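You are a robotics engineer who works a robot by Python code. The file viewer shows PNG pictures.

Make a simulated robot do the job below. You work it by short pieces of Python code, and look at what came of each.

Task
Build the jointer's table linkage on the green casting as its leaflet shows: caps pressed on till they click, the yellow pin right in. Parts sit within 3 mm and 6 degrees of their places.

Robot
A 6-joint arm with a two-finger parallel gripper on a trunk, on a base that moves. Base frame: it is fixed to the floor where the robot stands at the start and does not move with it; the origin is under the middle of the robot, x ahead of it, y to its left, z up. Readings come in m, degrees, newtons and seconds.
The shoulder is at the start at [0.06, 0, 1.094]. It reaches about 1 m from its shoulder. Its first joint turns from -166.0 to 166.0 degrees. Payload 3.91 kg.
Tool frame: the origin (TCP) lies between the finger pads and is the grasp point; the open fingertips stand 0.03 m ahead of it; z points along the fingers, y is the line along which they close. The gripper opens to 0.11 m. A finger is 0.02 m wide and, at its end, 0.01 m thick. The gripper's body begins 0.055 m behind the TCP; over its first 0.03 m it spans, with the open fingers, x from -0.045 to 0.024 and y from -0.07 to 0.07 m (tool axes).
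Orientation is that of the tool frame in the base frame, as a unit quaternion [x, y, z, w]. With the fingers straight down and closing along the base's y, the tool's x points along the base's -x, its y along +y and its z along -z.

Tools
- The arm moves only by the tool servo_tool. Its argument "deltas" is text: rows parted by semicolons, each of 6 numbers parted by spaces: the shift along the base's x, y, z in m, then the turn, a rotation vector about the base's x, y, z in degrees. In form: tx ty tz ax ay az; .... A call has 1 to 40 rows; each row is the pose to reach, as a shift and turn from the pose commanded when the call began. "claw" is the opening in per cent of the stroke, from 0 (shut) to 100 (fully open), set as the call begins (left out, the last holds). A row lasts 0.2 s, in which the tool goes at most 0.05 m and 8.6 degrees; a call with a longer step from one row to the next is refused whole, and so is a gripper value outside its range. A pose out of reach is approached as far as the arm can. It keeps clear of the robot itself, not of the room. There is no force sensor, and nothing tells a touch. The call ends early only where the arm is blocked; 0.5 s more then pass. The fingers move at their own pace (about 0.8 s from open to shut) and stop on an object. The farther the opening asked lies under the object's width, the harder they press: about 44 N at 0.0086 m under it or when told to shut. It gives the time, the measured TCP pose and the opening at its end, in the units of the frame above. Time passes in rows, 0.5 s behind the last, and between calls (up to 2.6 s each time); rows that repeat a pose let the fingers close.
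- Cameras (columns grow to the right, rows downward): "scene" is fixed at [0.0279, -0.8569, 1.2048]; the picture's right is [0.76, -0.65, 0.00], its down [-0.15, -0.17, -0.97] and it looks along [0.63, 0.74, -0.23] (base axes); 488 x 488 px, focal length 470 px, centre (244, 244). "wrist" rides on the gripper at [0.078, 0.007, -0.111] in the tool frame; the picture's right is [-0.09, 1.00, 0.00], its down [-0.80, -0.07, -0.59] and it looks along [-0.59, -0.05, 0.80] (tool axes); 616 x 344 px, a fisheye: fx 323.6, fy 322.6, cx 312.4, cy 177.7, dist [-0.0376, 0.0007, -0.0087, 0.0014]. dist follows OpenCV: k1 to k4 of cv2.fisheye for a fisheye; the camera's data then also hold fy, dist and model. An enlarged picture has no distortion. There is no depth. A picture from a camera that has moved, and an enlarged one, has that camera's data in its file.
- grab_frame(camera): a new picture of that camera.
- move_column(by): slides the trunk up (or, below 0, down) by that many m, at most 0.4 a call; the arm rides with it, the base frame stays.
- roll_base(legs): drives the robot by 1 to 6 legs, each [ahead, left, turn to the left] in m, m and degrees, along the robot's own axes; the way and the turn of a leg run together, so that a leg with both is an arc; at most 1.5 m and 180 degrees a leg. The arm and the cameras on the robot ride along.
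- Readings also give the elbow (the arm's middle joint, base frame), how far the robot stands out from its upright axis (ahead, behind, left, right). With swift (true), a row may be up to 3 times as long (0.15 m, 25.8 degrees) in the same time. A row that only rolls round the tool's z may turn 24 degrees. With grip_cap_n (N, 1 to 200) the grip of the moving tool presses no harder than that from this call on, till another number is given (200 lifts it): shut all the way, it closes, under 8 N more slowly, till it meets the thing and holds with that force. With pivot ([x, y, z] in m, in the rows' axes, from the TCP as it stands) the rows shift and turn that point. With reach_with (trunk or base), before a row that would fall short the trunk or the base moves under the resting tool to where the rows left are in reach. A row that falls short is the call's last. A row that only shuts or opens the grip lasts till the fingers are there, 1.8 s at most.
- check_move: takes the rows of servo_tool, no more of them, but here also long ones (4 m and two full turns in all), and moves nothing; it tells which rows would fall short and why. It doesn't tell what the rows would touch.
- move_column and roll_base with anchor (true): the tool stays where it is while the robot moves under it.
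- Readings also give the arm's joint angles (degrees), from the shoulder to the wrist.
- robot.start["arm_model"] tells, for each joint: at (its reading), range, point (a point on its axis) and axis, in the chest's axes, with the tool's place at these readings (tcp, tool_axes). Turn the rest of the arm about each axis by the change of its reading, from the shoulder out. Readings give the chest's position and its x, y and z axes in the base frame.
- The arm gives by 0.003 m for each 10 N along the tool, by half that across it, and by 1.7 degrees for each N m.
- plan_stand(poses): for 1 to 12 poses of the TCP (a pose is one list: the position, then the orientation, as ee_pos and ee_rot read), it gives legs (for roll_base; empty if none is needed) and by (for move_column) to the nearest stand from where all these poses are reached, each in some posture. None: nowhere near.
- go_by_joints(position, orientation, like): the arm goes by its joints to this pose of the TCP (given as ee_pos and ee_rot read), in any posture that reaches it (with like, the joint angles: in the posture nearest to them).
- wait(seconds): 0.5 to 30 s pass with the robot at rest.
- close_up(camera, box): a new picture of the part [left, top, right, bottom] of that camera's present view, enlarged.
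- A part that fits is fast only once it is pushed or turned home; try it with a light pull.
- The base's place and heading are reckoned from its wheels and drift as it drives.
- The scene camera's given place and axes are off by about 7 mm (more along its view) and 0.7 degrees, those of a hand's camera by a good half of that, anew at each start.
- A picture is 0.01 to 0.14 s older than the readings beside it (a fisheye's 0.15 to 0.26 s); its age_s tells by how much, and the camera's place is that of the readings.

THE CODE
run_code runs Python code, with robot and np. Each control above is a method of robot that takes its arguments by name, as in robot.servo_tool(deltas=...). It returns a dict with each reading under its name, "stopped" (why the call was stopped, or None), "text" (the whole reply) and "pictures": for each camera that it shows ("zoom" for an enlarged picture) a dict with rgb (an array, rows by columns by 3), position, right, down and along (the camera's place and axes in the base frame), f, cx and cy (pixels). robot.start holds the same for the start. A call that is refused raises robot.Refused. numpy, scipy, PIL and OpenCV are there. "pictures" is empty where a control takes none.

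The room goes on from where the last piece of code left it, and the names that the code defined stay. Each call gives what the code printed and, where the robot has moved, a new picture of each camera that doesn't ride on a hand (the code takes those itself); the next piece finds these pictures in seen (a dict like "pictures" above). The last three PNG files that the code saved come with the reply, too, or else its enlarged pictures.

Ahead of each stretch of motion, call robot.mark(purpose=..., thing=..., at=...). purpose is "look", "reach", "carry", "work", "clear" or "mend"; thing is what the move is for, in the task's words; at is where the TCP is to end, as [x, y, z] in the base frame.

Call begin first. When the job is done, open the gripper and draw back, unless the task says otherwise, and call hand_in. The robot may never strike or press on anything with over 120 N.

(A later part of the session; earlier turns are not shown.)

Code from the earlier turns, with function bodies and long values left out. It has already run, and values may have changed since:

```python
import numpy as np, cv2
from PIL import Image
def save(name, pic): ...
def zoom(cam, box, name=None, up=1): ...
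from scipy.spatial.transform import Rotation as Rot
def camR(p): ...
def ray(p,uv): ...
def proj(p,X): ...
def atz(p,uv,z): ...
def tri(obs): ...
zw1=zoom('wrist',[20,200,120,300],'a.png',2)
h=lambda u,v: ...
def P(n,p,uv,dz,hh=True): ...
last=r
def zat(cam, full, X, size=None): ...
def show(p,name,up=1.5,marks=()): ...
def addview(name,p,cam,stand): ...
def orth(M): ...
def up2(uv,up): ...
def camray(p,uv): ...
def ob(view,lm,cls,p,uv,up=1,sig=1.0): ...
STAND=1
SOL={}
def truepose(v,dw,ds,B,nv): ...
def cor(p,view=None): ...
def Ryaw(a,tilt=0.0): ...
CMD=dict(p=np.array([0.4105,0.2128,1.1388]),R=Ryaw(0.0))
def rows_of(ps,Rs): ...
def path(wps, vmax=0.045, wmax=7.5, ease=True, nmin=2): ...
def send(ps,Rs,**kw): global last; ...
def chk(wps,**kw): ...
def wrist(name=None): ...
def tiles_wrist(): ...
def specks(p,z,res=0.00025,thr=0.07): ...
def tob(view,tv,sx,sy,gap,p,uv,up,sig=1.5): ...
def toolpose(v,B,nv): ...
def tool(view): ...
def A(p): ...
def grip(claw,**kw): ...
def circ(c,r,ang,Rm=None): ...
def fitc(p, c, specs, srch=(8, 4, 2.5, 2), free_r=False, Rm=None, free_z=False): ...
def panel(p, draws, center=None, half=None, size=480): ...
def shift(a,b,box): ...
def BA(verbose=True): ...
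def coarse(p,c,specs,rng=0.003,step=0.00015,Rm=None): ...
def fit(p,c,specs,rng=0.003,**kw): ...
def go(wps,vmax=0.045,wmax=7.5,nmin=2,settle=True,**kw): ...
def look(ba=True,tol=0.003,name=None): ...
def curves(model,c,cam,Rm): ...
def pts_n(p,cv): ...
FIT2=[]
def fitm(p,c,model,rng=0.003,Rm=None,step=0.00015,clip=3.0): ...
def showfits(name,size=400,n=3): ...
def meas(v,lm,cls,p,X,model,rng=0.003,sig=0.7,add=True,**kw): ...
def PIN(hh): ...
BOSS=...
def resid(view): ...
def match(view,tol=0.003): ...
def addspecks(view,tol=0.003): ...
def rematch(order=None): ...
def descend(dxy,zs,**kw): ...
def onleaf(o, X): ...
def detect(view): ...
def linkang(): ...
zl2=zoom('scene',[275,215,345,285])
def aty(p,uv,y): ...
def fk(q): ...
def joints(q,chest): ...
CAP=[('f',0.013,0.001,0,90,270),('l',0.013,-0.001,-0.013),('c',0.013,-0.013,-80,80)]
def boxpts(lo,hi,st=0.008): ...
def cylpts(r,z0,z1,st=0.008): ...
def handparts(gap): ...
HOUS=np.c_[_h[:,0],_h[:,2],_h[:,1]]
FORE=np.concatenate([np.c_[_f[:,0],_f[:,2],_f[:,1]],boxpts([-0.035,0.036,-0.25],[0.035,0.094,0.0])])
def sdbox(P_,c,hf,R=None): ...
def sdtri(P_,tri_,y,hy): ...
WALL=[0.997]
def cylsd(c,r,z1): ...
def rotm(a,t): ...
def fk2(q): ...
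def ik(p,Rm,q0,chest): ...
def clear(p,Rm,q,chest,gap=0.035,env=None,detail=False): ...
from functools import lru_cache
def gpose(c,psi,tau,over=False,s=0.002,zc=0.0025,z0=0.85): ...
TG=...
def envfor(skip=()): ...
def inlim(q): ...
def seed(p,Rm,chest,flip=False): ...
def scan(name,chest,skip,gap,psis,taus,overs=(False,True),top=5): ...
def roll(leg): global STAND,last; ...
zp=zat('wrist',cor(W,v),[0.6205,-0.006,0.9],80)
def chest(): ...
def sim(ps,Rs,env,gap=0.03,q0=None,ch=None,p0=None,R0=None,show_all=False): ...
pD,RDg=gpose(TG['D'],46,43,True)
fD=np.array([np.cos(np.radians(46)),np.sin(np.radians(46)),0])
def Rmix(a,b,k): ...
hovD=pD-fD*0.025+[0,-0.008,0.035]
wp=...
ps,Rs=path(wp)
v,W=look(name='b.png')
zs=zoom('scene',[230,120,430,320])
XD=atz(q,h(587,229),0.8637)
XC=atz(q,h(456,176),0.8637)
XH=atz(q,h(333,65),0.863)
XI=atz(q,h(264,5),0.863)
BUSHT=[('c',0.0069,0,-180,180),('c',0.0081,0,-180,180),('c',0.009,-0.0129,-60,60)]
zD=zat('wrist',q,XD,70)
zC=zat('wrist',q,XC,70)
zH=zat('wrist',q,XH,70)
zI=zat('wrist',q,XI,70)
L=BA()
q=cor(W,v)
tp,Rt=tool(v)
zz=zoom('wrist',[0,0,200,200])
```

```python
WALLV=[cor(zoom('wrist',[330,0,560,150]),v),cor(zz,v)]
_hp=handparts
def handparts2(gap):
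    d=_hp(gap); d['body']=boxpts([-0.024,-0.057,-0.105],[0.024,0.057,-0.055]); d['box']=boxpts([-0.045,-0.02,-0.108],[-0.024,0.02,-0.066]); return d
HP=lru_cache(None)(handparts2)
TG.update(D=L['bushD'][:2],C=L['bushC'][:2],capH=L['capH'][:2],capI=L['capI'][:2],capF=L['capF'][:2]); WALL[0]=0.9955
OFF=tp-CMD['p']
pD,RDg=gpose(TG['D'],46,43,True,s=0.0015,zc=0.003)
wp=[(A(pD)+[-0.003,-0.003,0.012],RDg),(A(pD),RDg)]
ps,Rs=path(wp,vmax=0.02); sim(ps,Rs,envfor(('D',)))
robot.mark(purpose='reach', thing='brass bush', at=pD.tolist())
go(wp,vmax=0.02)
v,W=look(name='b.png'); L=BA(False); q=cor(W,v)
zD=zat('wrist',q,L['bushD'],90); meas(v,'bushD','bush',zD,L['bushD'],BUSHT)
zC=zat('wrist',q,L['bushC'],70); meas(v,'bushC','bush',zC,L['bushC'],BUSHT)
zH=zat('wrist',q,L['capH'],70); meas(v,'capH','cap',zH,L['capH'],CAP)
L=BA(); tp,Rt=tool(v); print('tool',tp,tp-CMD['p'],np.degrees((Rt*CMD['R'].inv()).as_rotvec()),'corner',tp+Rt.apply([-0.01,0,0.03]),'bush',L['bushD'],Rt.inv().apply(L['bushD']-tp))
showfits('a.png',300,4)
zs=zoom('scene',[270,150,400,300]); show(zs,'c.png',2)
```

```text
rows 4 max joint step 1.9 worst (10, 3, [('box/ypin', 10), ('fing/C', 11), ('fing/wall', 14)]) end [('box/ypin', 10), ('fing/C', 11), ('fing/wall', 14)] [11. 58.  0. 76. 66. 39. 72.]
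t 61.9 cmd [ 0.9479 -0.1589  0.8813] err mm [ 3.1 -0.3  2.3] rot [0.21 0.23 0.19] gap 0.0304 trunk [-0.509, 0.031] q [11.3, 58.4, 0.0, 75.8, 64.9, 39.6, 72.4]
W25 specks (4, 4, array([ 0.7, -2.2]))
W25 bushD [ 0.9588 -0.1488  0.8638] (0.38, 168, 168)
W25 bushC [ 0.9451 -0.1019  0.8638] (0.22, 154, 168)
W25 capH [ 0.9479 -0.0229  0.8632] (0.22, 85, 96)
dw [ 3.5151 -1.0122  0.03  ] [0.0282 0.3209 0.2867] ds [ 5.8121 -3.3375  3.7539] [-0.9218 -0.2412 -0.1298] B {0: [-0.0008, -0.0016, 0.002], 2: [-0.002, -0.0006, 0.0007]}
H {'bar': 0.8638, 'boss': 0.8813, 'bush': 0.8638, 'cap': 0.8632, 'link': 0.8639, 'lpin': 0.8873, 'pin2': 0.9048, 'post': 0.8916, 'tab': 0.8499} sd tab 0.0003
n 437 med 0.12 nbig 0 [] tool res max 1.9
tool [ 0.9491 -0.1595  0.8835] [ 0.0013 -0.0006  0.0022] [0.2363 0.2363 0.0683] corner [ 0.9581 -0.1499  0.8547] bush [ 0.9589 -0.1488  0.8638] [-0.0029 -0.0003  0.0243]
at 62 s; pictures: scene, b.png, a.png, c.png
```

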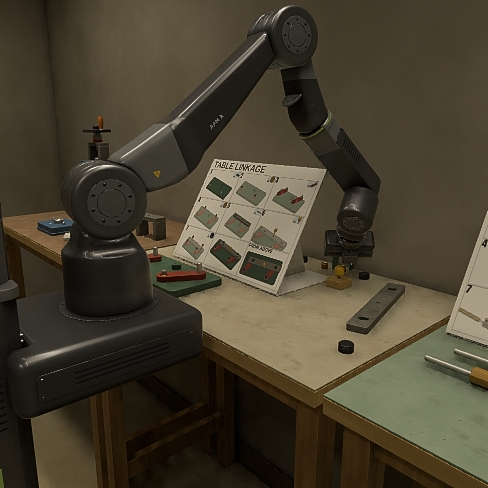

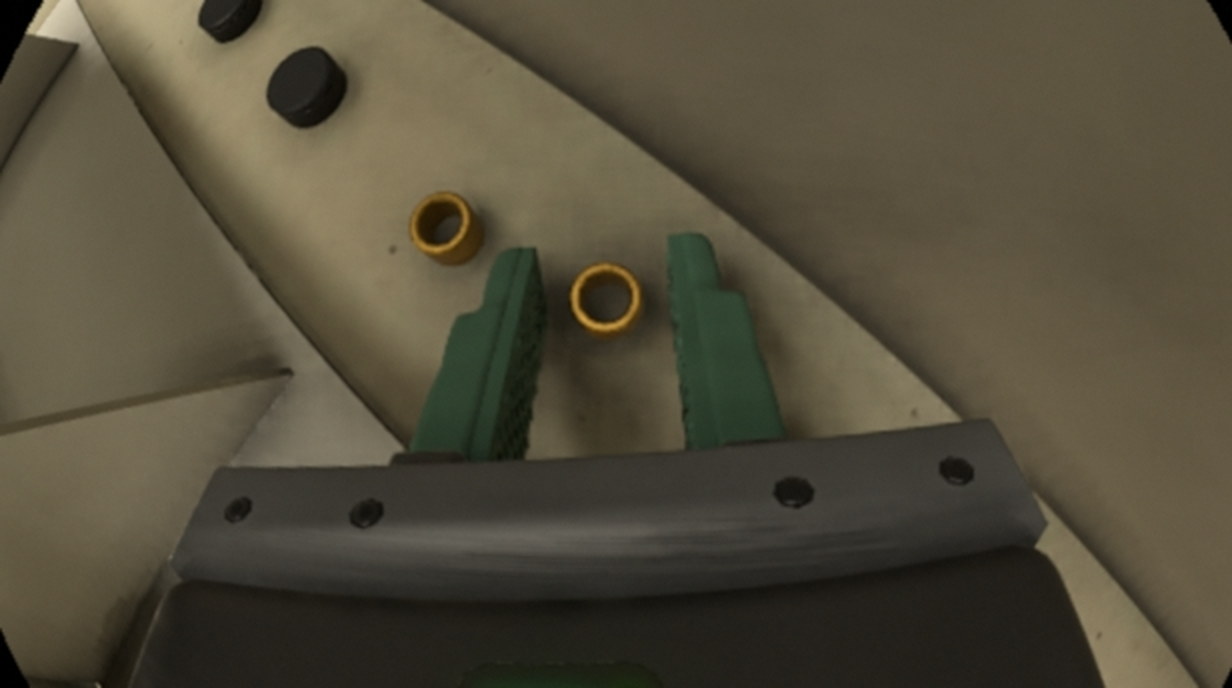

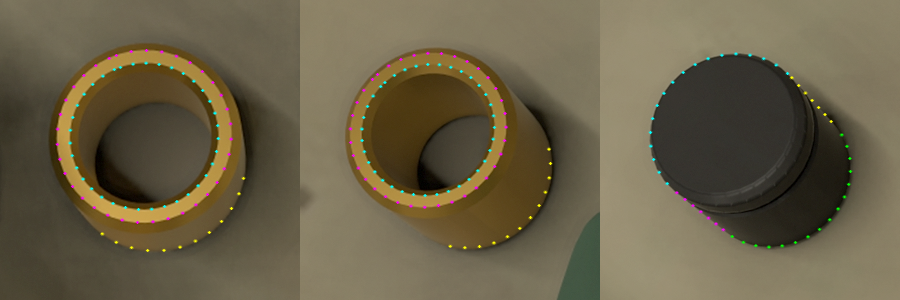

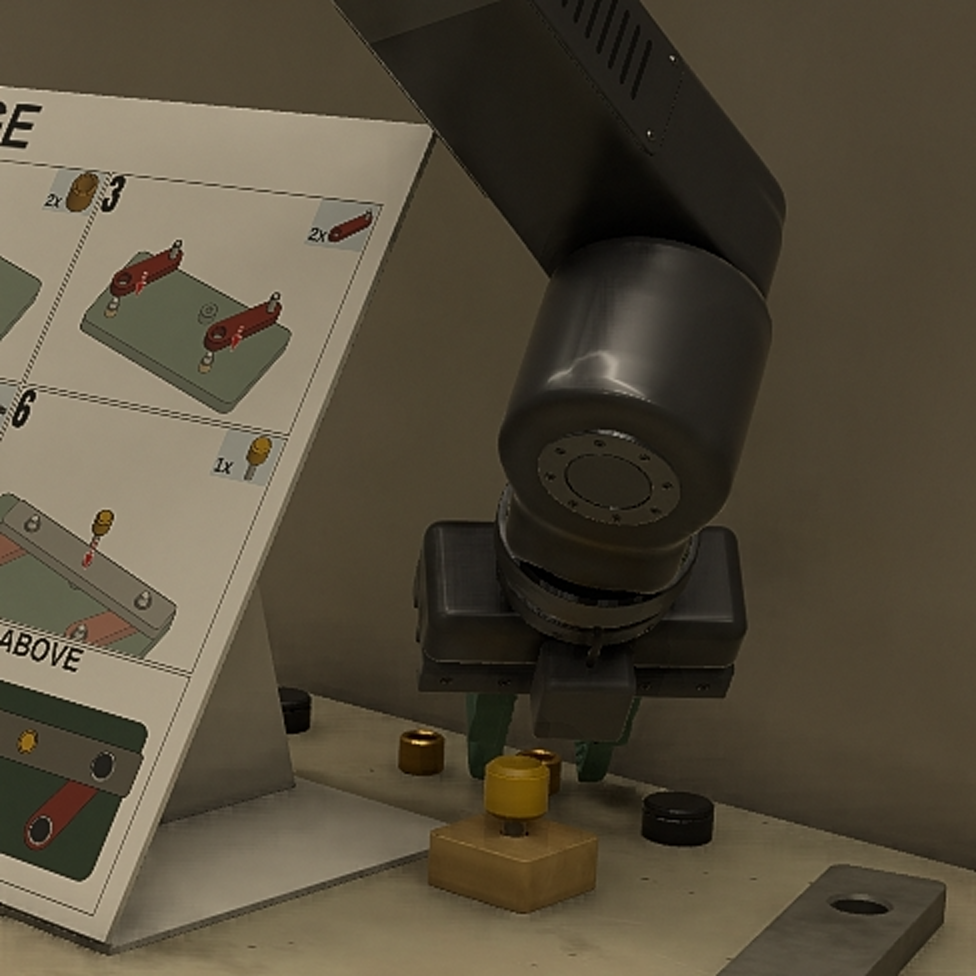

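```python
def armparts(p,Rm,q,gap):
    _,_,ax,pt=fk2(q); wr=p-Rm[:,2]*0.205; a5=ax[4]; a4=ax[3]; parts={k:p+v_@Rm.T for k,v_ in HP(gap).items()}
    Fm=np.c_[np.cross(a5,a4),a5,a4]; parts['hous']=wr+HOUS@Fm.T; parts['fore']=wr+FORE@Fm.T; return parts
def overlay(zs,tp,Rt,name,gap=0.03,up=2):
    q_,ok=ik(tp,Rt.as_matrix(),last['joint angles'],chest()); im=cv2.resize(zs['rgb'],None,fx=up,fy=up,interpolation=cv2.INTER_CUBIC); im=(255*(im/255.)**0.6).astype(np.uint8)
    for k,P_ in armparts(tp,Rt.as_matrix(),q_,gap).items():
        u=(proj(cor(zs),P_)+0.5)*up-0.5; cv2.polylines(im,[cv2.convexHull(u.astype(np.int32))],True,(0,255,255),1,cv2.LINE_AA)
    Image.fromarray(im).save(name)
overlay(zs,tp,Rt,'c.png')
WALLV+=[cor(zoom('wrist',[330,0,560,150]),v),cor(zoom('wrist',[0,0,200,200]),v)]
send([CMD['p']+[0.0003,0.0003,-0.0008]]*5,[CMD['R']]*5,claw=0)
v,W=look(); L=BA(False); q=cor(W,v)
zC=zat('wrist',q,L['bushC'],70); meas(v,'bushC','bush',zC,L['bushC'],BUSHT)
zH=zat('wrist',q,L['capH'],70); meas(v,'capH','cap',zH,L['capH'],CAP); L=BA(False)
tp,Rt=tool(v); zD=zat('wrist',q,L['bushD'],90); cb=meas(v,'held','',zD,L['bushD'],BUSHT,add=False); HELD=Rt.inv().apply(cb-tp); HAX=Rt.inv().apply([0,0,1.0])
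print('tool',tp,tp-CMD['p'],'corner',tp+Rt.apply([-0.01,0,0.03]),'held',HELD,HAX); FIT2.clear(); show(zD,'b.png',1.2)
```

```text
t 63.5 cmd [ 0.9482 -0.1586  0.8805] err mm [2.4 0.8 0.1] rot [0.25 0.24 0.1 ] gap 0.0168 trunk [-0.509, 0.031] q [11.3, 58.5, 0.0, 75.7, 64.9, 39.5, 72.5]
W26 specks (4, 4, array([-0.3, -1.9]))
W26 bushC [ 0.9454 -0.1016  0.8638] (0.21, 149, 168)
W26 capH [ 0.9481 -0.0225  0.8632] (0.2, 83, 96)
W26 held [ 0.9586 -0.1481  0.8638] (0.22, 165, 168)
tool [ 0.9491 -0.1583  0.8819] [0.0009 0.0003 0.0014] corner [ 0.958  -0.1487  0.8531] held [-0.0021 -0.0001  0.0227] [ 0.6811 -0.0083 -0.7321]
at 64 s; pictures: scene, c.png, b.png
```

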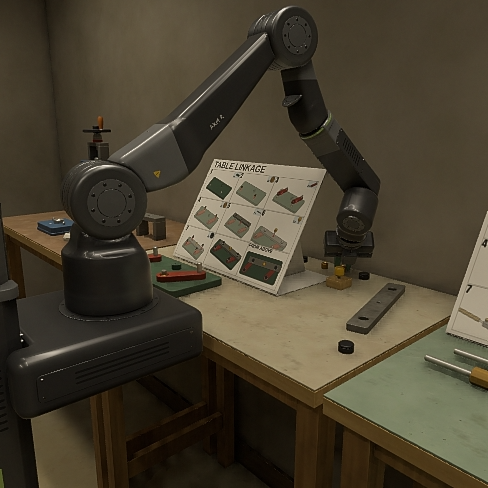

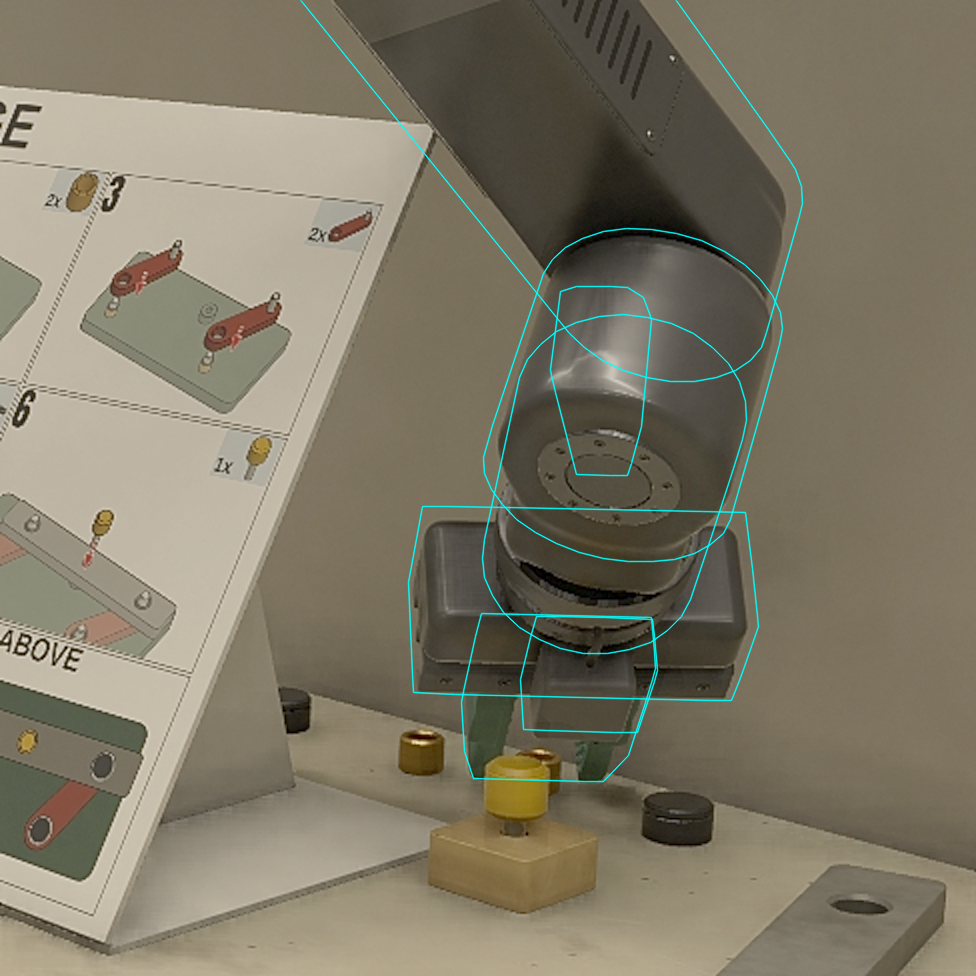

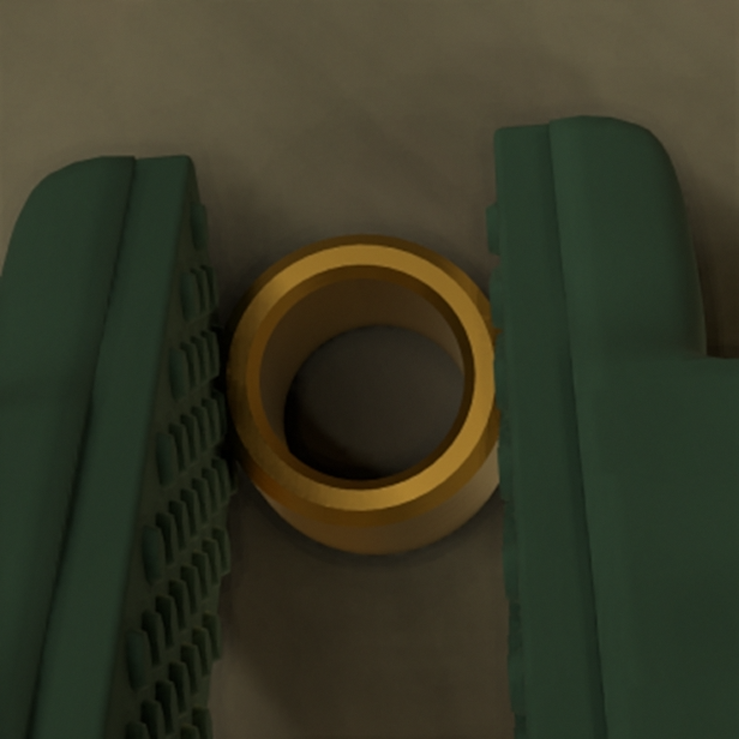

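```python
def Rplace(psi_new,psi_old,R_old): return Rot.from_euler('z',psi_new-psi_old,degrees=True)*R_old
OFF=np.array([0.001,0.0,0.0012])
Rp=Rplace(85,46,RDg); tgt=L['pinL']+[0,0,0.0045+0.0138]-Rp.apply(HELD); p0=CMD['p'].copy()
wp=[(p0+[-0.006,-0.008,0.018],RDg),(p0+[-0.03,-0.05,0.05],RDg),([0.86,-0.275,0.965],Rplace(50,46,RDg)),([0.74,-0.26,0.985],Rplace(62,46,RDg)),([0.645,-0.12,0.985],Rplace(78,46,RDg)),([0.618,0.10,0.98],Rp),(A(tgt)+[0,0,0.028],Rp)]
def slowdown(ps,Rs,dzs):
    p=ps[-1]; return ps+[p-[0,0,d] for d in dzs],Rs+[Rs[-1]]*len(dzs)
ps,Rs=path(wp); ps,Rs=slowdown(ps,Rs,[0.008,0.016,0.023,0.027,0.028,0.028])
sim(ps,Rs,envfor(('D',)),gap=0.018); print(robot.check_move(deltas=rows_of(ps,Rs))['text'])
```

```text
rows 25 max joint step 8.4 worst (13, 0, [('box/ypin', 13), ('fing/wall', 22), ('fing/C', 22)]) end [('body/board', 89), ('fing/board', 91), ('fing/plate', 92)] [-32.  39.   0. 113.  91.  33.  45.]
every row is in reach
at 64 s; pictures: scene
```

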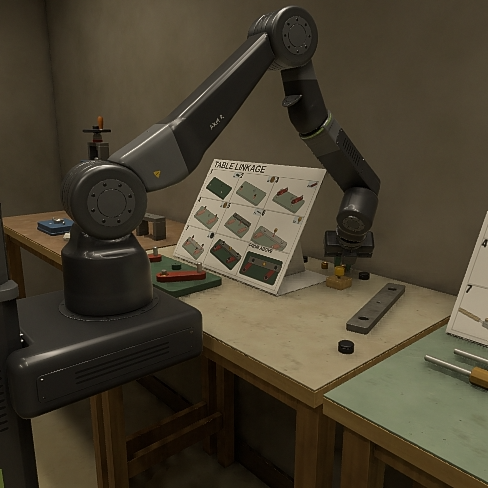

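```python
robot.mark(purpose='carry', thing='brass bush', at=tgt.tolist())
send(ps,Rs)
v,W=look(name='b.png'); L=BA(False); q=cor(W,v)
PTOP=[('f',0.006,0.0015,0,90,270),('l',0.006,-0.002,-0.008)]
zl=zat('wrist',q,L['postL'],70); meas(v,'postL','post',zl,L['postL'],PTOP,0.002)
L=BA(); tp,Rt=tool(v); print('tool',tp,tp-CMD['p'],np.degrees((Rt*CMD['R'].inv()).as_rotvec()),'axis',Rt.apply(HAX))
zD=zat('wrist',q,tp+Rt.apply(HELD),90); cb=meas(v,'held','',zD,tp+Rt.apply(HELD),BUSHT,0.002,add=False); print('held',Rt.inv().apply(cb-tp),'miss',L['pinL']-cb)
FIT2.append((cor(zD,v),[circ(L['pinL'],0.0045,np.linspace(0,6.28,60))])); FIT2.append(FIT2[-2])
showfits('a.png',400,3)
```

```text
t 69.2 cmd [0.6137 0.1707 0.9399] err mm [2.1 0.  0.8] rot [-0.07  0.11  0.08] gap 0.0168 trunk [-0.509, 0.031] q [-32.0, 38.7, 0.0, 112.3, 90.1, 33.1, 45.6]
W27 specks (8, 8, array([ 1.1, -0.7]))
W27 postL [0.5457 0.2222 0.8916] (0.39, 60, 64)
dw [ 3.5245 -1.034  -0.0255] [0.0171 0.3186 0.2887] ds [ 5.6711 -3.3154  3.4069] [-0.9154 -0.2318 -0.1351] B {0: [-0.0009, -0.0016, 0.002], 2: [-0.0015, -0.0005, 0.0003]}
H {'bar': 0.8639, 'boss': 0.8814, 'bush': 0.8638, 'cap': 0.8632, 'link': 0.864, 'lpin': 0.8873, 'pin2': 0.9048, 'post': 0.8917, 'tab': 0.8499} sd tab 0.0003
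n 452 med 0.12 nbig 0 [] tool res max 1.9
tool [0.6163 0.1708 0.9402] [0.0026 0.0001 0.0003] [-0.0311  0.1994  0.0506] axis [-0.0049  0.0001  1.    ]
W27 held [0.6174 0.1846 0.9222] (0.58, 164, 168)
held [-0.0022 -0.      0.0226] miss [-0.0016  0.     -0.0173]
at 69 s; pictures: scene, b.png, a.png
```

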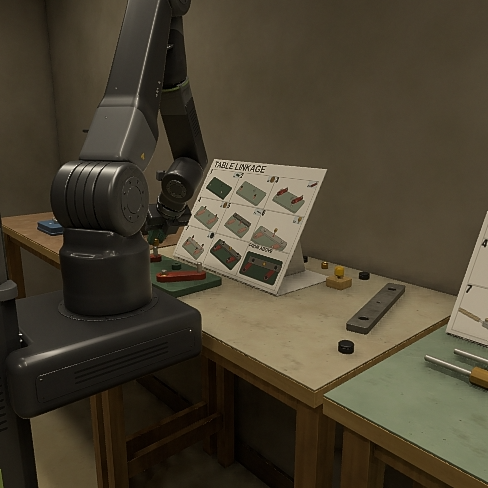

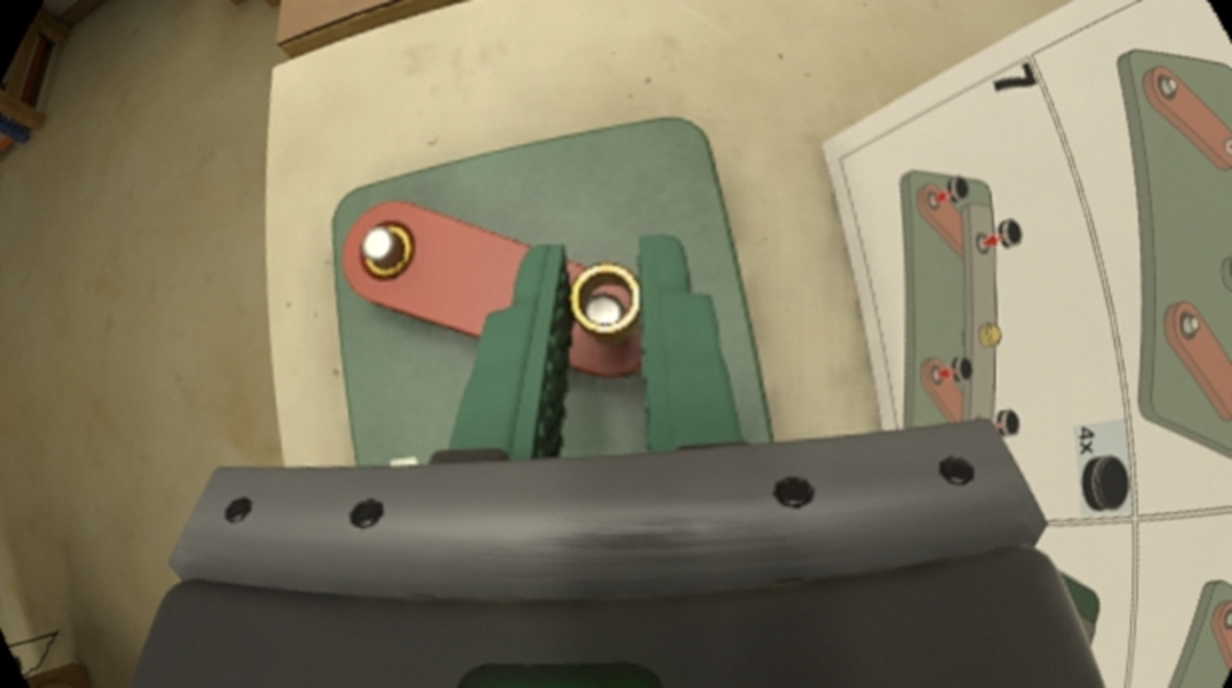

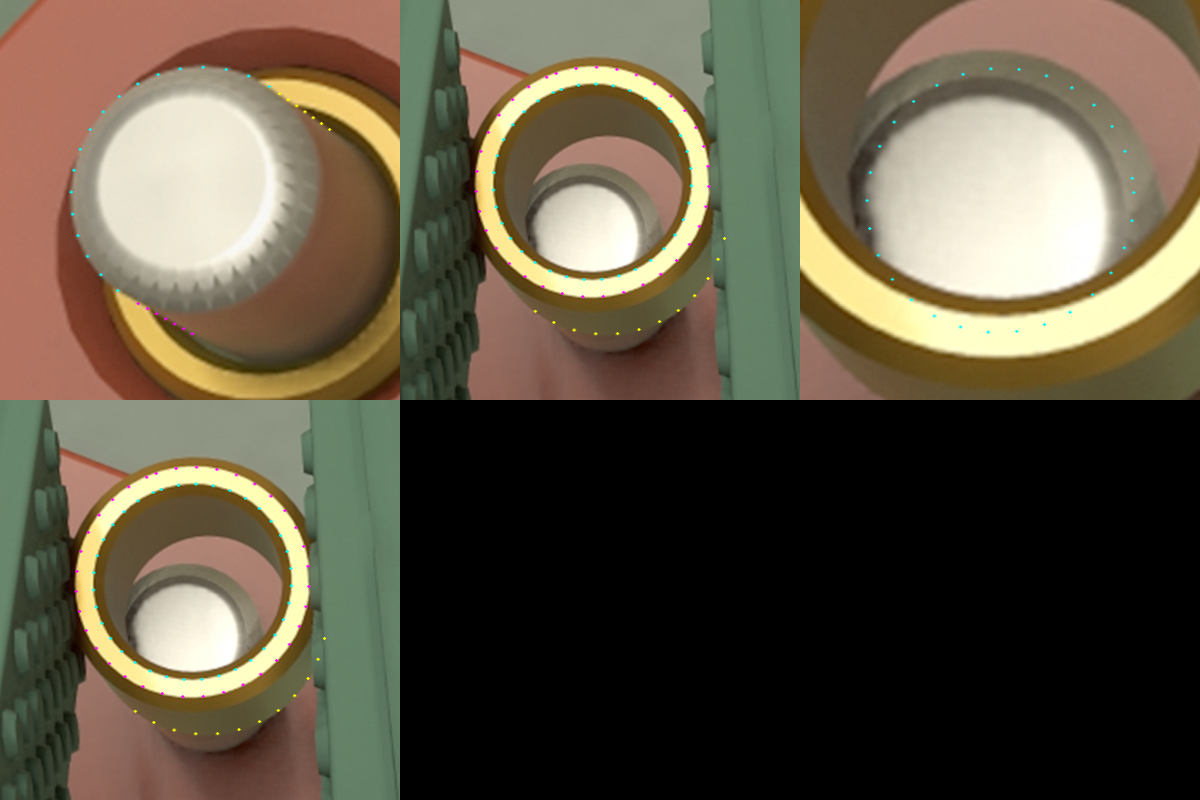

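```python
PFAR=[('f',0.006,0.0015,0,110,250)]
cp=meas(v,'pinL','pin2',zD,L['pinL'],PFAR,0.0012,add=False); d=cp-cb; print(d)
descend(d[:2]*0.9,[0.0005,0.0012,0.0017,0.0017])
v,W=look(); L=BA(False); q=cor(W,v); tp,Rt=tool(v); print('tool',tp,tp-CMD['p'])
zD=zat('wrist',q,tp+Rt.apply(HELD),90); cb=meas(v,'held','',zD,tp+Rt.apply(HELD),BUSHT,0.002,add=False)
cp=meas(v,'pinL','pin2',zD,L['pinL'],PFAR,0.0012,add=False); d=cp-cb; print('miss',d)
showfits('a.png',400,3)
```

```text
W27 pinL [0.617  0.186  0.9048] (0.36, 22, 28)
[-0.0004  0.0014 -0.0173]
t 70.1 cmd [0.6134 0.172  0.9382] err mm [3.9 1.2 0.5] rot [-0.07  0.11  0.08] gap 0.0168 trunk [-0.509, 0.031] q [-32.2, 39.0, 0.0, 112.0, 90.4, 33.0, 45.5]
W28 specks (7, 7, array([-1.8, -2. ]))
tool [0.6157 0.1714 0.9389] [ 0.0023 -0.0006  0.0007]
W28 held [0.6167 0.1852 0.9209] (0.59, 164, 168)
W28 pinL [0.6153 0.1842 0.9046] (0.16, 24, 28)
miss [-0.0014 -0.0011 -0.0163]
at 70 s; pictures: scene, a.png
```

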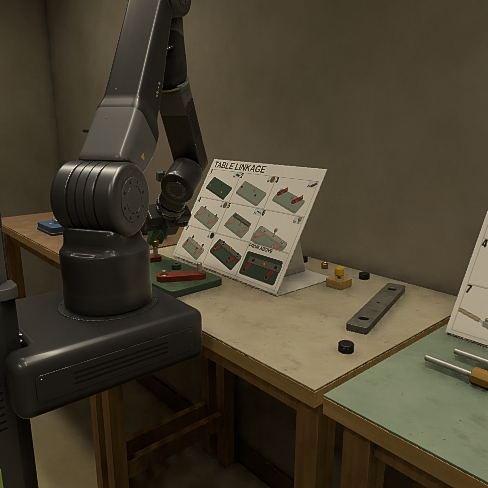

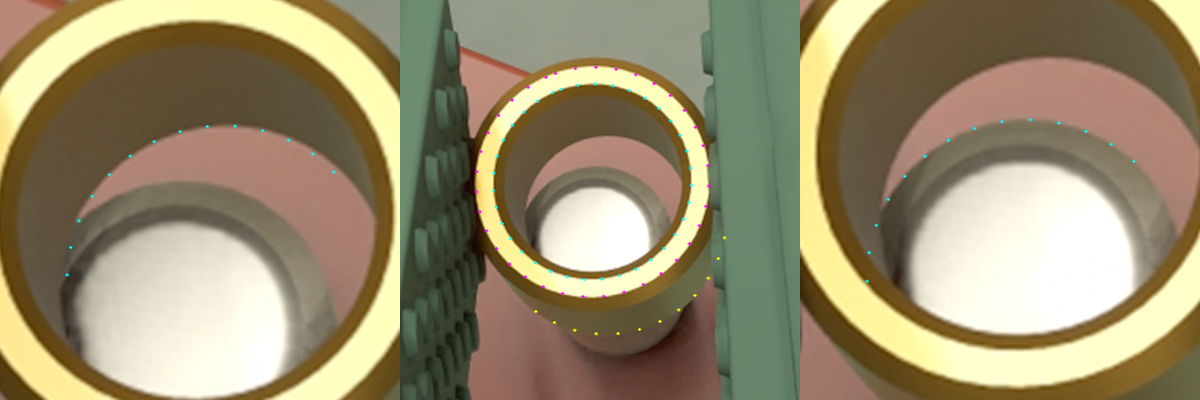

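```python
descend(d[:2],[0.0003,0.001,0.002,0.004,0.008,0.014,0.020,0.0245,0.0262,0.0262])
v,W=look(); L=BA(False); q=cor(W,v); tp,Rt=tool(v); print('tool',tp,tp-CMD['p'])
zD=zat('wrist',q,tp+Rt.apply(HELD),90); cb=meas(v,'held','',zD,tp+Rt.apply(HELD),BUSHT[:2],0.002,add=False); print(Rt.inv().apply(cb-tp))
cp=meas(v,'pinL','pin2',zD,L['pinL'],[('f',0.006,0.0015,0,60,300)],0.0012,add=False); print('miss',cp-cb)
showfits('a.png',400,3)
zs=zoom('scene',[135,215,215,295]); show(zs,'c.png',1.5)
```

```text
t 72.2 cmd [0.612  0.1709 0.912 ] err mm [3.4 1.2 0.9] rot [0.04 0.15 0.18] gap 0.0168 trunk [-0.509, 0.031] q [-30.7, 43.8, 0.0, 112.2, 96.5, 34.0, 36.6]
W29 specks (7, 7, array([-0.2,  0.6]))
tool [0.6147 0.1708 0.9138] [ 0.0027 -0.0002  0.0018]
W29 held [0.6158 0.1847 0.8957] (0.41, 128, 144)
[-0.0021 -0.0001  0.0227]
W29 pinL [0.616  0.1844 0.9047] (0.18, 44, 48)
miss [ 0.0002 -0.0002  0.009 ]
at 72 s; pictures: scene, a.png, c.png
```

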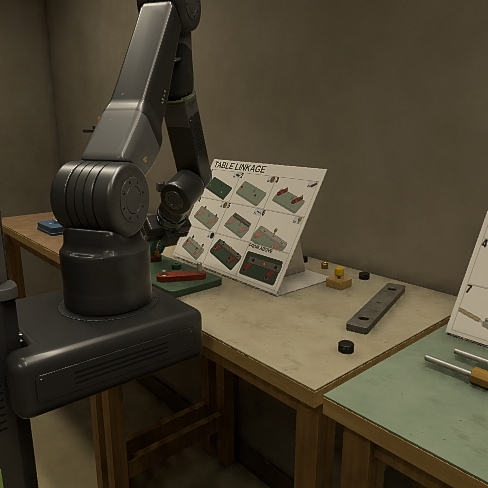

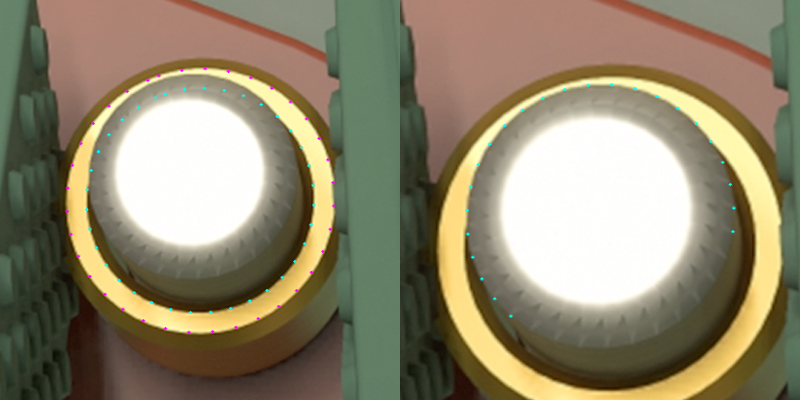

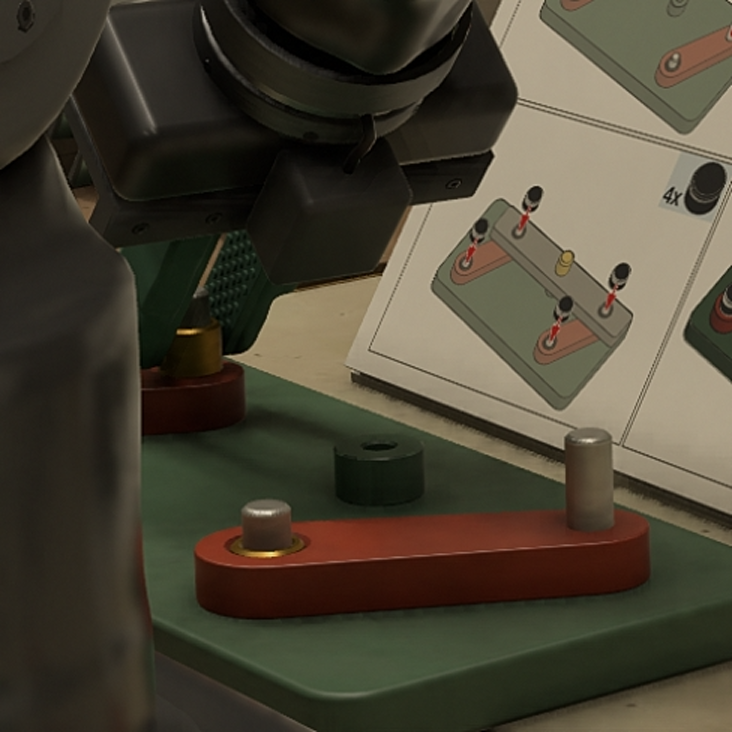

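```python
def handparts2(gap):
    d=_hp(gap); d['body']=boxpts([-0.024,-0.057,-0.105],[0.024,0.057,-0.055]); d['box']=boxpts([-0.046,-0.02,-0.108],[-0.024,0.02,-0.066]); return d
HP=lru_cache(None)(handparts2)
o=scan('C',chest(),('D','C'),0.03,range(50,76,5),(44,47,50,53),overs=(True,),top=5)
psiC,tauC=63,49
pC,RCg=gpose(TG['C'],psiC,tauC,True,s=0.001,zc=0.003); fC=np.array([np.cos(np.radians(psiC)),np.sin(np.radians(psiC)),0])
OFF=np.array([0.001,0.0,0.0012]); p0=CMD['p'].copy(); R0=CMD['R']
hovC=pC+[-0.008,-0.022,0.022]
wp=[(p0+[0,-0.006,0.035],R0),([0.62,0.08,0.98],R0),([0.65,-0.12,0.985],Rmix(R0,RCg,0.3)),([0.75,-0.255,0.98],Rmix(R0,RCg,0.7)),([0.865,-0.25,0.955],RCg),([0.915,-0.185,0.922],RCg),(A(hovC),RCg)]
ps,Rs=path(wp); q_=sim(ps,Rs,envfor(('D','C')),show_all=True)
sim([hovC*0.5+pC*0.5,pC],[RCg]*2,envfor(('D','C')),q0=q_,p0=hovC,R0=RCg,show_all=True)
```

```text
C [ 0.2859 -0.1308  1.0952] (True, 70, 50) [11. 63.  0. 69. 62. 59. 59.] [('box/ypin', 15), ('body/wall', 17), ('box/block', 18)]
C [ 0.2859 -0.1308  1.0952] (True, 70, 47) [10. 62.  0. 69. 60. 57. 62.] [('fore/board', 13), ('body/wall', 15), ('fing/plate', 20)]
C [ 0.2859 -0.1308  1.0952] (True, 75, 53) [12. 65.  0. 66. 62. 65. 56.] [('body/wall', 12), ('fore/wall', 16), ('box/block', 18)]
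C [ 0.2859 -0.1308  1.0952] (True, 55, 50) [11. 60.  0. 77. 73. 47. 58.] [('box/ypin', 12), ('fore/board', 16), ('body/gus', 18)]
C [ 0.2859 -0.1308  1.0952] (True, 50, 50) [11. 59.  0. 79. 78. 43. 57.] [('box/ypin', 12), ('body/gus', 13), ('fore/board', 14)]
0 [0.612 0.169 0.934] True True [-32.  40.   0. 113.  93.  33.  42.] [('fing/plate', 79), ('fing/board', 79), ('fing/gus', 82)]
1 [0.614 0.142 0.965] True True [-29.  34.   0. 115.  84.  35.  50.] [('fing/board', 91), ('fing/gus', 93), ('body/board', 94)]
2 [0.618 0.1   0.977] True True [-23.  30.   0. 117.  78.  38.  51.] [('fing/board', 99), ('body/board', 102), ('fing/gus', 105)]
3 [0.623 0.057 0.981] True True [-15.  29.   0. 118.  73.  42.  49.] [('fing/board', 98), ('body/board', 102), ('fing/plate', 114)]
4 [0.627 0.014 0.983] True True [ -6.  29.   0. 119.  68.  46.  47.] [('fing/board', 95), ('body/board', 99), ('body/gus', 109)]
5 [ 0.633 -0.03   0.984] True True [  2.  29.   0. 118.  64.  50.  44.] [('fing/board', 90), ('body/board', 96), ('body/gus', 98)]
6 [ 0.64  -0.073  0.985] True True [ 10.  30.   0. 117.  60.  53.  42.] [('fing/board', 84), ('fing/gus', 90), ('body/board', 92)]
7 [ 0.649 -0.116  0.985] True True [ 18.  32.   0. 114.  57.  57.  41.] [('fing/board', 76), ('fing/gus', 80), ('body/board', 86)]
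8 [ 0.663 -0.157  0.985] True True [ 24.  34.   0. 110.  54.  60.  41.] [('fing/board', 63), ('fing/gus', 82), ('body/board', 87)]
9 [ 0.683 -0.196  0.984] True True [ 28.  36.   0. 105.  51.  63.  42.] [('fing/board', 48), ('body/board', 91), ('fing/gus', 98)]
10 [ 0.709 -0.231  0.983] True True [31. 39.  0. 99. 50. 66. 44.] [('fing/board', 42), ('body/board', 97), ('fing/plate', 106)]
11 [ 0.745 -0.255  0.98 ] True True [32. 42.  0. 93. 51. 68. 48.] [('fing/board', 50), ('fing/plate', 111), ('body/board', 114)]
12 [ 0.788 -0.254  0.975] True True [30. 45.  0. 88. 54. 66. 52.] [('fing/board', 45), ('fing/ypin', 70), ('fing/block', 81)]
13 [ 0.831 -0.253  0.965] True True [28. 49.  0. 83. 56. 65. 56.] [('fing/ypin', 48), ('fing/board', 61), ('fing/block', 69)]
14 [ 0.872 -0.248  0.952] True True [25. 52.  0. 77. 57. 64. 59.] [('fing/ypin', 30), ('fing/block', 55), ('body/board', 72)]
15 [ 0.899 -0.218  0.937] True True [21. 55.  0. 75. 59. 61. 60.] [('fing/ypin', 22), ('fing/block', 47), ('fing/capF', 60)]
16 [ 0.916 -0.182  0.92 ] True True [17. 57.  0. 74. 61. 58. 61.] [('fing/ypin', 28), ('fing/block', 36), ('fing/capF', 40)]
17 [ 0.926 -0.153  0.907] True True [14. 58.  0. 74. 63. 56. 61.] [('box/ypin', 21), ('fing/plate', 31), ('body/ypin', 33)]
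18 [ 0.928 -0.139  0.901] True True [13. 59.  0. 74. 64. 54. 61.] [('box/ypin', 16), ('fing/plate', 28), ('body/wall', 33)]
rows 19 max joint step 9.2 worst (16, 18, [('box/ypin', 16), ('fing/plate', 28), ('body/wall', 33)]) end [('box/ypin', 16), ('fing/plate', 28), ('body/wall', 33)] [13. 59.  0. 74. 64. 54. 61.]
0 [ 0.933 -0.128  0.891] True True [12. 60.  0. 73. 65. 53. 61.] [('box/ypin', 15), ('fing/plate', 27), ('body/wall', 30)]
1 [ 0.937 -0.117  0.88 ] True True [11. 61.  0. 73. 66. 52. 60.] [('box/ypin', 14), ('fore/board', 16), ('fing/plate', 20)]
rows 2 max joint step 1.3 worst (14, 1, [('box/ypin', 14), ('fore/board', 16), ('fing/plate', 20)]) end [('box/ypin', 14), ('fore/board', 16), ('fing/plate', 20)] [11. 61.  0. 73. 66. 52. 60.]
at 72 s; pictures: none, as the robot has not moved
```

```python
robot.mark(purpose='clear', thing='brass bush', at=(p0+[0,-0.006,0.035]).tolist())
grip(28)
OFF=np.array([0.0011,-0.0003,0.0012])
ps,Rs=path(wp); e=A(pC)+[0,0,0.0008]; s0=ps[-1]
for k in (0.35,0.65,0.87,0.97,1,1): ps.append(s0+(e-s0)*k); Rs.append(RCg)
robot.mark(purpose='reach', thing='brass bush', at=pC.tolist())
send(ps,Rs)
v,W=look(name='b.png'); L=BA(False); q=cor(W,v)
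zC=zat('wrist',q,L['bushC'],90); meas(v,'bushC','bush',zC,L['bushC'],BUSHT,0.004)
zH=zat('wrist',q,L['capH'],70); meas(v,'capH','cap',zH,L['capH'],CAP,0.004)
zI=zat('wrist',q,L['capI'],70); meas(v,'capI','cap',zI,L['capI'],CAP,0.005)
L=BA(); tp,Rt=tool(v); print('tool',tp,tp-CMD['p'],np.degrees((Rt*CMD['R'].inv()).as_rotvec()),'corner',tp+Rt.apply([-0.01,0,0.03]),'bush',L['bushC'],Rt.inv().apply(L['bushC']-tp))
showfits('a.png',300,4)
```

```text
t 73.0 cmd [0.612  0.1709 0.912 ] err mm [3.6 0.5 0.6] rot [-0.06  0.26  0.14] gap 0.0307 trunk [-0.509, 0.031] q [-30.7, 43.9, 0.0, 112.1, 96.5, 34.0, 36.6]
t 78.7 cmd [ 0.9363 -0.117   0.8798] err mm [ 3.3 -0.3  0.4] rot [0.08 0.19 0.32] gap 0.0307 trunk [-0.509, 0.031] q [10.6, 61.3, 0.0, 72.7, 65.8, 52.7, 60.4]
W30 specks (3, 4, array([ 0.4, -1. ]))
W30 bushC [ 0.9452 -0.102   0.8638] (0.58, 162, 168)
W30 capH [ 0.948  -0.0228  0.8632] (0.46, 86, 96)
W30 capI [0.9499 0.0475 0.8632] (0.2, 31, 96)
dw [ 3.5488 -1.0286 -0.0335] [0.0171 0.3081 0.3019] ds [ 5.5341 -3.3796  3.3989] [-0.9231 -0.2237 -0.1251] B {0: [-0.0008, -0.0015, 0.002], 2: [-0.002, -0.0011, 0.0002]}
H {'bar': 0.8638, 'boss': 0.8813, 'bush': 0.8638, 'cap': 0.8631, 'link': 0.8639, 'lpin': 0.8873, 'pin2': 0.9048, 'post': 0.8916, 'tab': 0.8499} sd tab 0.0003
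n 472 med 0.12 nbig 0 [] tool res max 1.9
tool [ 0.9377 -0.1181  0.8809] [ 0.0014 -0.001   0.001 ] [0.1226 0.2434 0.2396] corner [ 0.9449 -0.1036  0.8536] bush [ 0.9452 -0.102   0.8638] [-0.0013 -0.0004  0.0245]
at 79 s; pictures: scene, b.png, a.png
```

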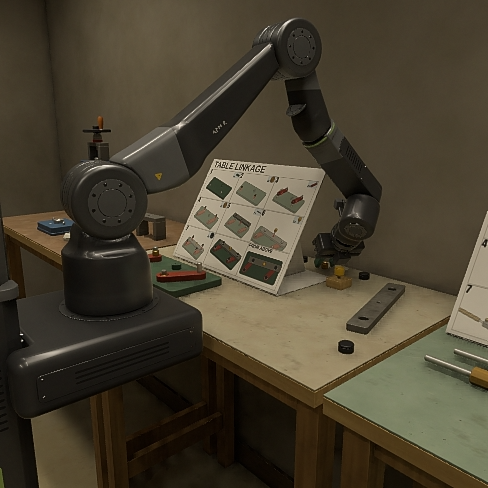

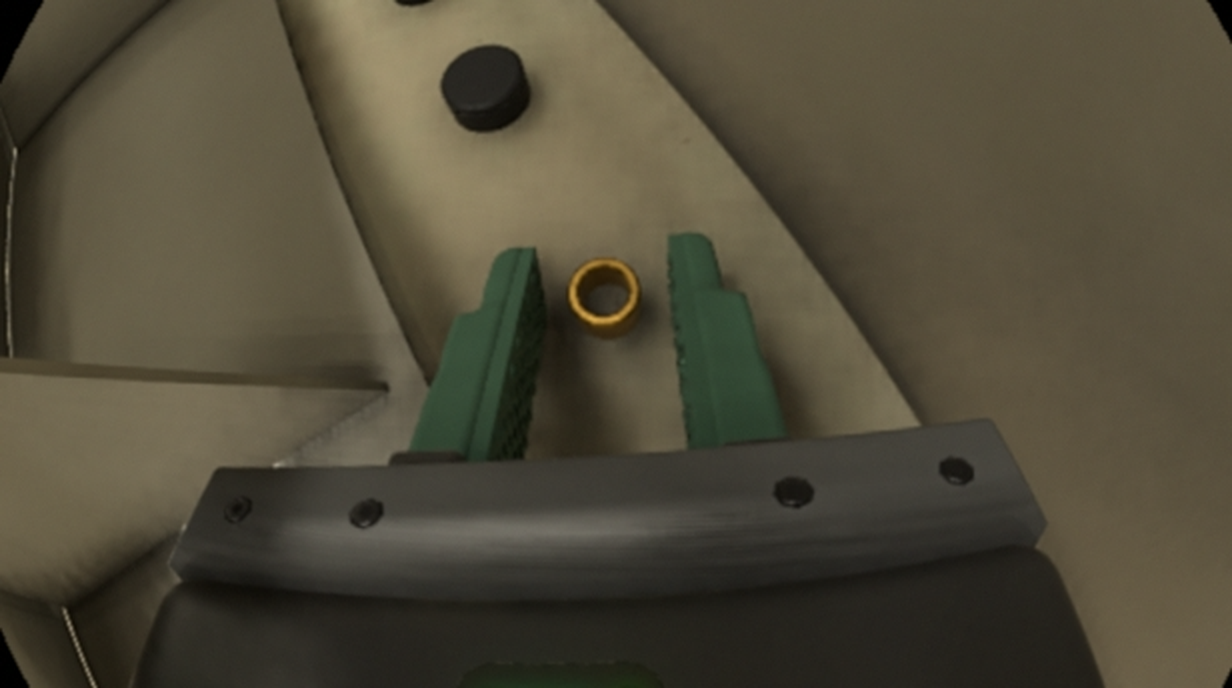

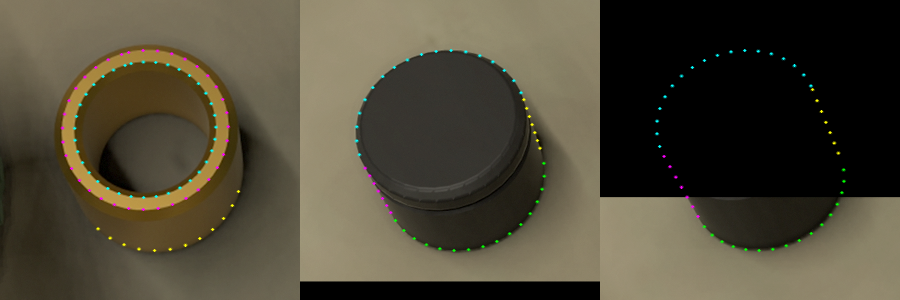

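```python
WALLV+=[cor(zoom('wrist',[380,0,600,200]),v),cor(zoom('wrist',[300,0,450,120]),v)]
send([CMD['p']+[0.0003,0.0006,0]]*5,[CMD['R']]*5,claw=0)
v,W=look(); L=BA(False); q=cor(W,v)
zH=zat('wrist',q,L['capH'],70); meas(v,'capH','cap',zH,L['capH'],CAP); L=BA(False)
tp,Rt=tool(v); zC=zat('wrist',q,L['bushC'],90); cb=meas(v,'held','',zC,L['bushC'],BUSHT,add=False); HELD=Rt.inv().apply(cb-tp); HAX=Rt.inv().apply([0,0,1.0])
print('tool',tp,tp-CMD['p'],'corner',tp+Rt.apply([-0.01,0,0.03]),'held',HELD,HAX); showfits('a.png',300)
OFF=np.array([0.0024,-0.0002,0.0006])
Rp=Rplace(85,psiC,RCg); tgt=L['pinR']+[0,0,0.0045+0.0138]-Rp.apply(HELD); p0=CMD['p'].copy()
wp=[(p0+[-0.006,-0.017,0.02],RCg),([0.915,-0.185,0.925],RCg),([0.865,-0.255,0.958],RCg),([0.75,-0.26,0.98],Rplace(70,psiC,RCg)),([0.645,-0.13,0.985],Rplace(81,psiC,RCg)),(A(tgt)+[0,0,0.028],Rp)]
ps,Rs=path(wp); ps,Rs=slowdown(ps,Rs,[0.008,0.016,0.023,0.027,0.028,0.028])
sim(ps,Rs,envfor(('D','C')),gap=0.018); print(robot.check_move(deltas=rows_of(ps,Rs))['text'])
```

```text
t 80.3 cmd [ 0.9366 -0.1164  0.8798] err mm [2.9 0.5 0.4] rot [0.08 0.19 0.32] gap 0.0166 trunk [-0.509, 0.031] q [10.5, 61.2, 0.0, 72.7, 65.7, 52.7, 60.6]
W31 specks (3, 4, array([-1. ,  0.3]))
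W31 capH [ 0.9483 -0.0229  0.8631] (0.38, 79, 96)
W31 held [ 0.9448 -0.1014  0.8638] (0.41, 165, 168)
tool [ 0.9375 -0.1164  0.8813] [0.0009 0.     0.0014] corner [ 0.9446 -0.1019  0.854 ] held [-0.0022 -0.0001  0.0241] [ 0.7554 -0.0055 -0.6552]
rows 21 max joint step 6.4 worst (16, 0, [('box/ypin', 16), ('fore/board', 22), ('body/wall', 27)]) end [('body/board', 84), ('body/gus', 85), ('fing/board', 89)] [  6.  41.   0. 119.  73.  52.  25.]
every row is in reach
at 80 s; pictures: scene, a.png
```

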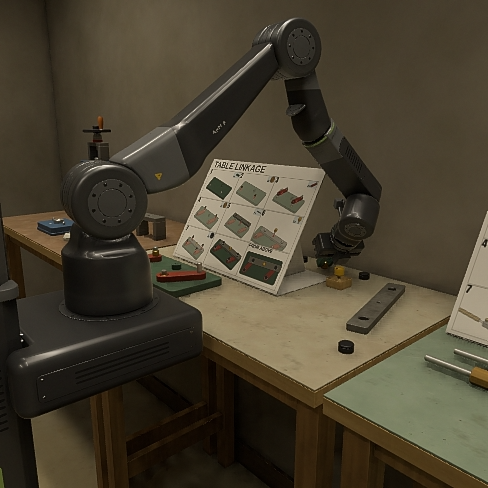

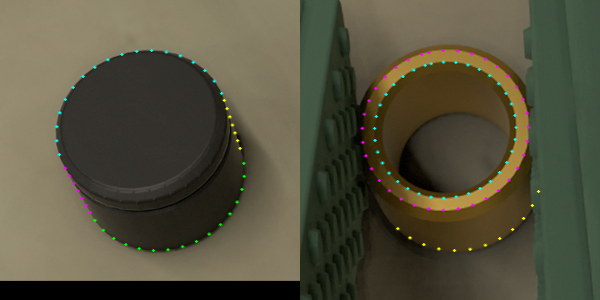

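```python
robot.mark(purpose='carry', thing='brass bush', at=tgt.tolist())
send(ps,Rs)
v,W=look(name='b.png'); L=BA(False); q=cor(W,v)
zl=zat('wrist',q,L['postR'],70); meas(v,'postR','post',zl,L['postR'],PTOP,0.002)
zB=zat('wrist',q,L['boss'],80); meas(v,'boss','boss',zB,L['boss'],BOSS,0.002)
L=BA(); tp,Rt=tool(v); print('tool',tp,tp-CMD['p'],np.degrees((Rt*CMD['R'].inv()).as_rotvec()),'axis',Rt.apply(HAX))
zD=zat('wrist',q,tp+Rt.apply(HELD),90); cb=meas(v,'held','',zD,tp+Rt.apply(HELD),BUSHT,0.002,add=False); print('held',Rt.inv().apply(cb-tp),'miss',L['pinR']-cb)
cp=meas(v,'pinR','pin2',zD,L['pinR'],PFAR,0.0005,add=False); d=cp-cb; print('miss',d)
showfits('a.png',300,4)
```

```text
t 84.7 cmd [ 0.6168 -0.0225  0.94  ] err mm [3.3 0.4 0.8] rot [-0.25  0.16  0.17] gap 0.0166 trunk [-0.509, 0.031] q [5.6, 40.7, 0.0, 118.9, 72.4, 52.0, 26.3]
W32 specks (3, 3, array([ 1.7, -0.4]))
W32 postR [0.55   0.0325 0.8916] (0.37, 60, 64)
W32 boss [0.618  0.0892 0.8813] (0.58, 170, 188)
dw [ 3.5644 -1.0357 -0.0647] [0.0119 0.3016 0.3116] ds [ 5.231  -3.399   3.0369] [-0.9205 -0.2044 -0.1281] B {0: [-0.0008, -0.0014, 0.0021], 2: [-0.0017, -0.0011, 0.0004]}
H {'bar': 0.8639, 'boss': 0.8814, 'bush': 0.8638, 'cap': 0.8631, 'link': 0.8639, 'lpin': 0.8873, 'pin2': 0.9049, 'post': 0.8916, 'tab': 0.8499} sd tab 0.0003
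n 482 med 0.12 nbig 0 [] tool res max 1.9
tool [ 0.6196 -0.0225  0.9406] [0.0029 0.     0.0007] [-0.2443  0.1258 -0.0579] axis [-0.0032  0.0058  1.    ]
W32 held [ 0.621  -0.006   0.9231] (0.6, 150, 168)
held [-0.0023 -0.      0.024 ] miss [-0.0005 -0.0001 -0.0182]
W32 pinR [ 0.6201 -0.0057  0.9049] (0.18, 27, 28)
miss [-0.0009  0.0002 -0.0182]
at 85 s; pictures: scene, b.png, a.png
```

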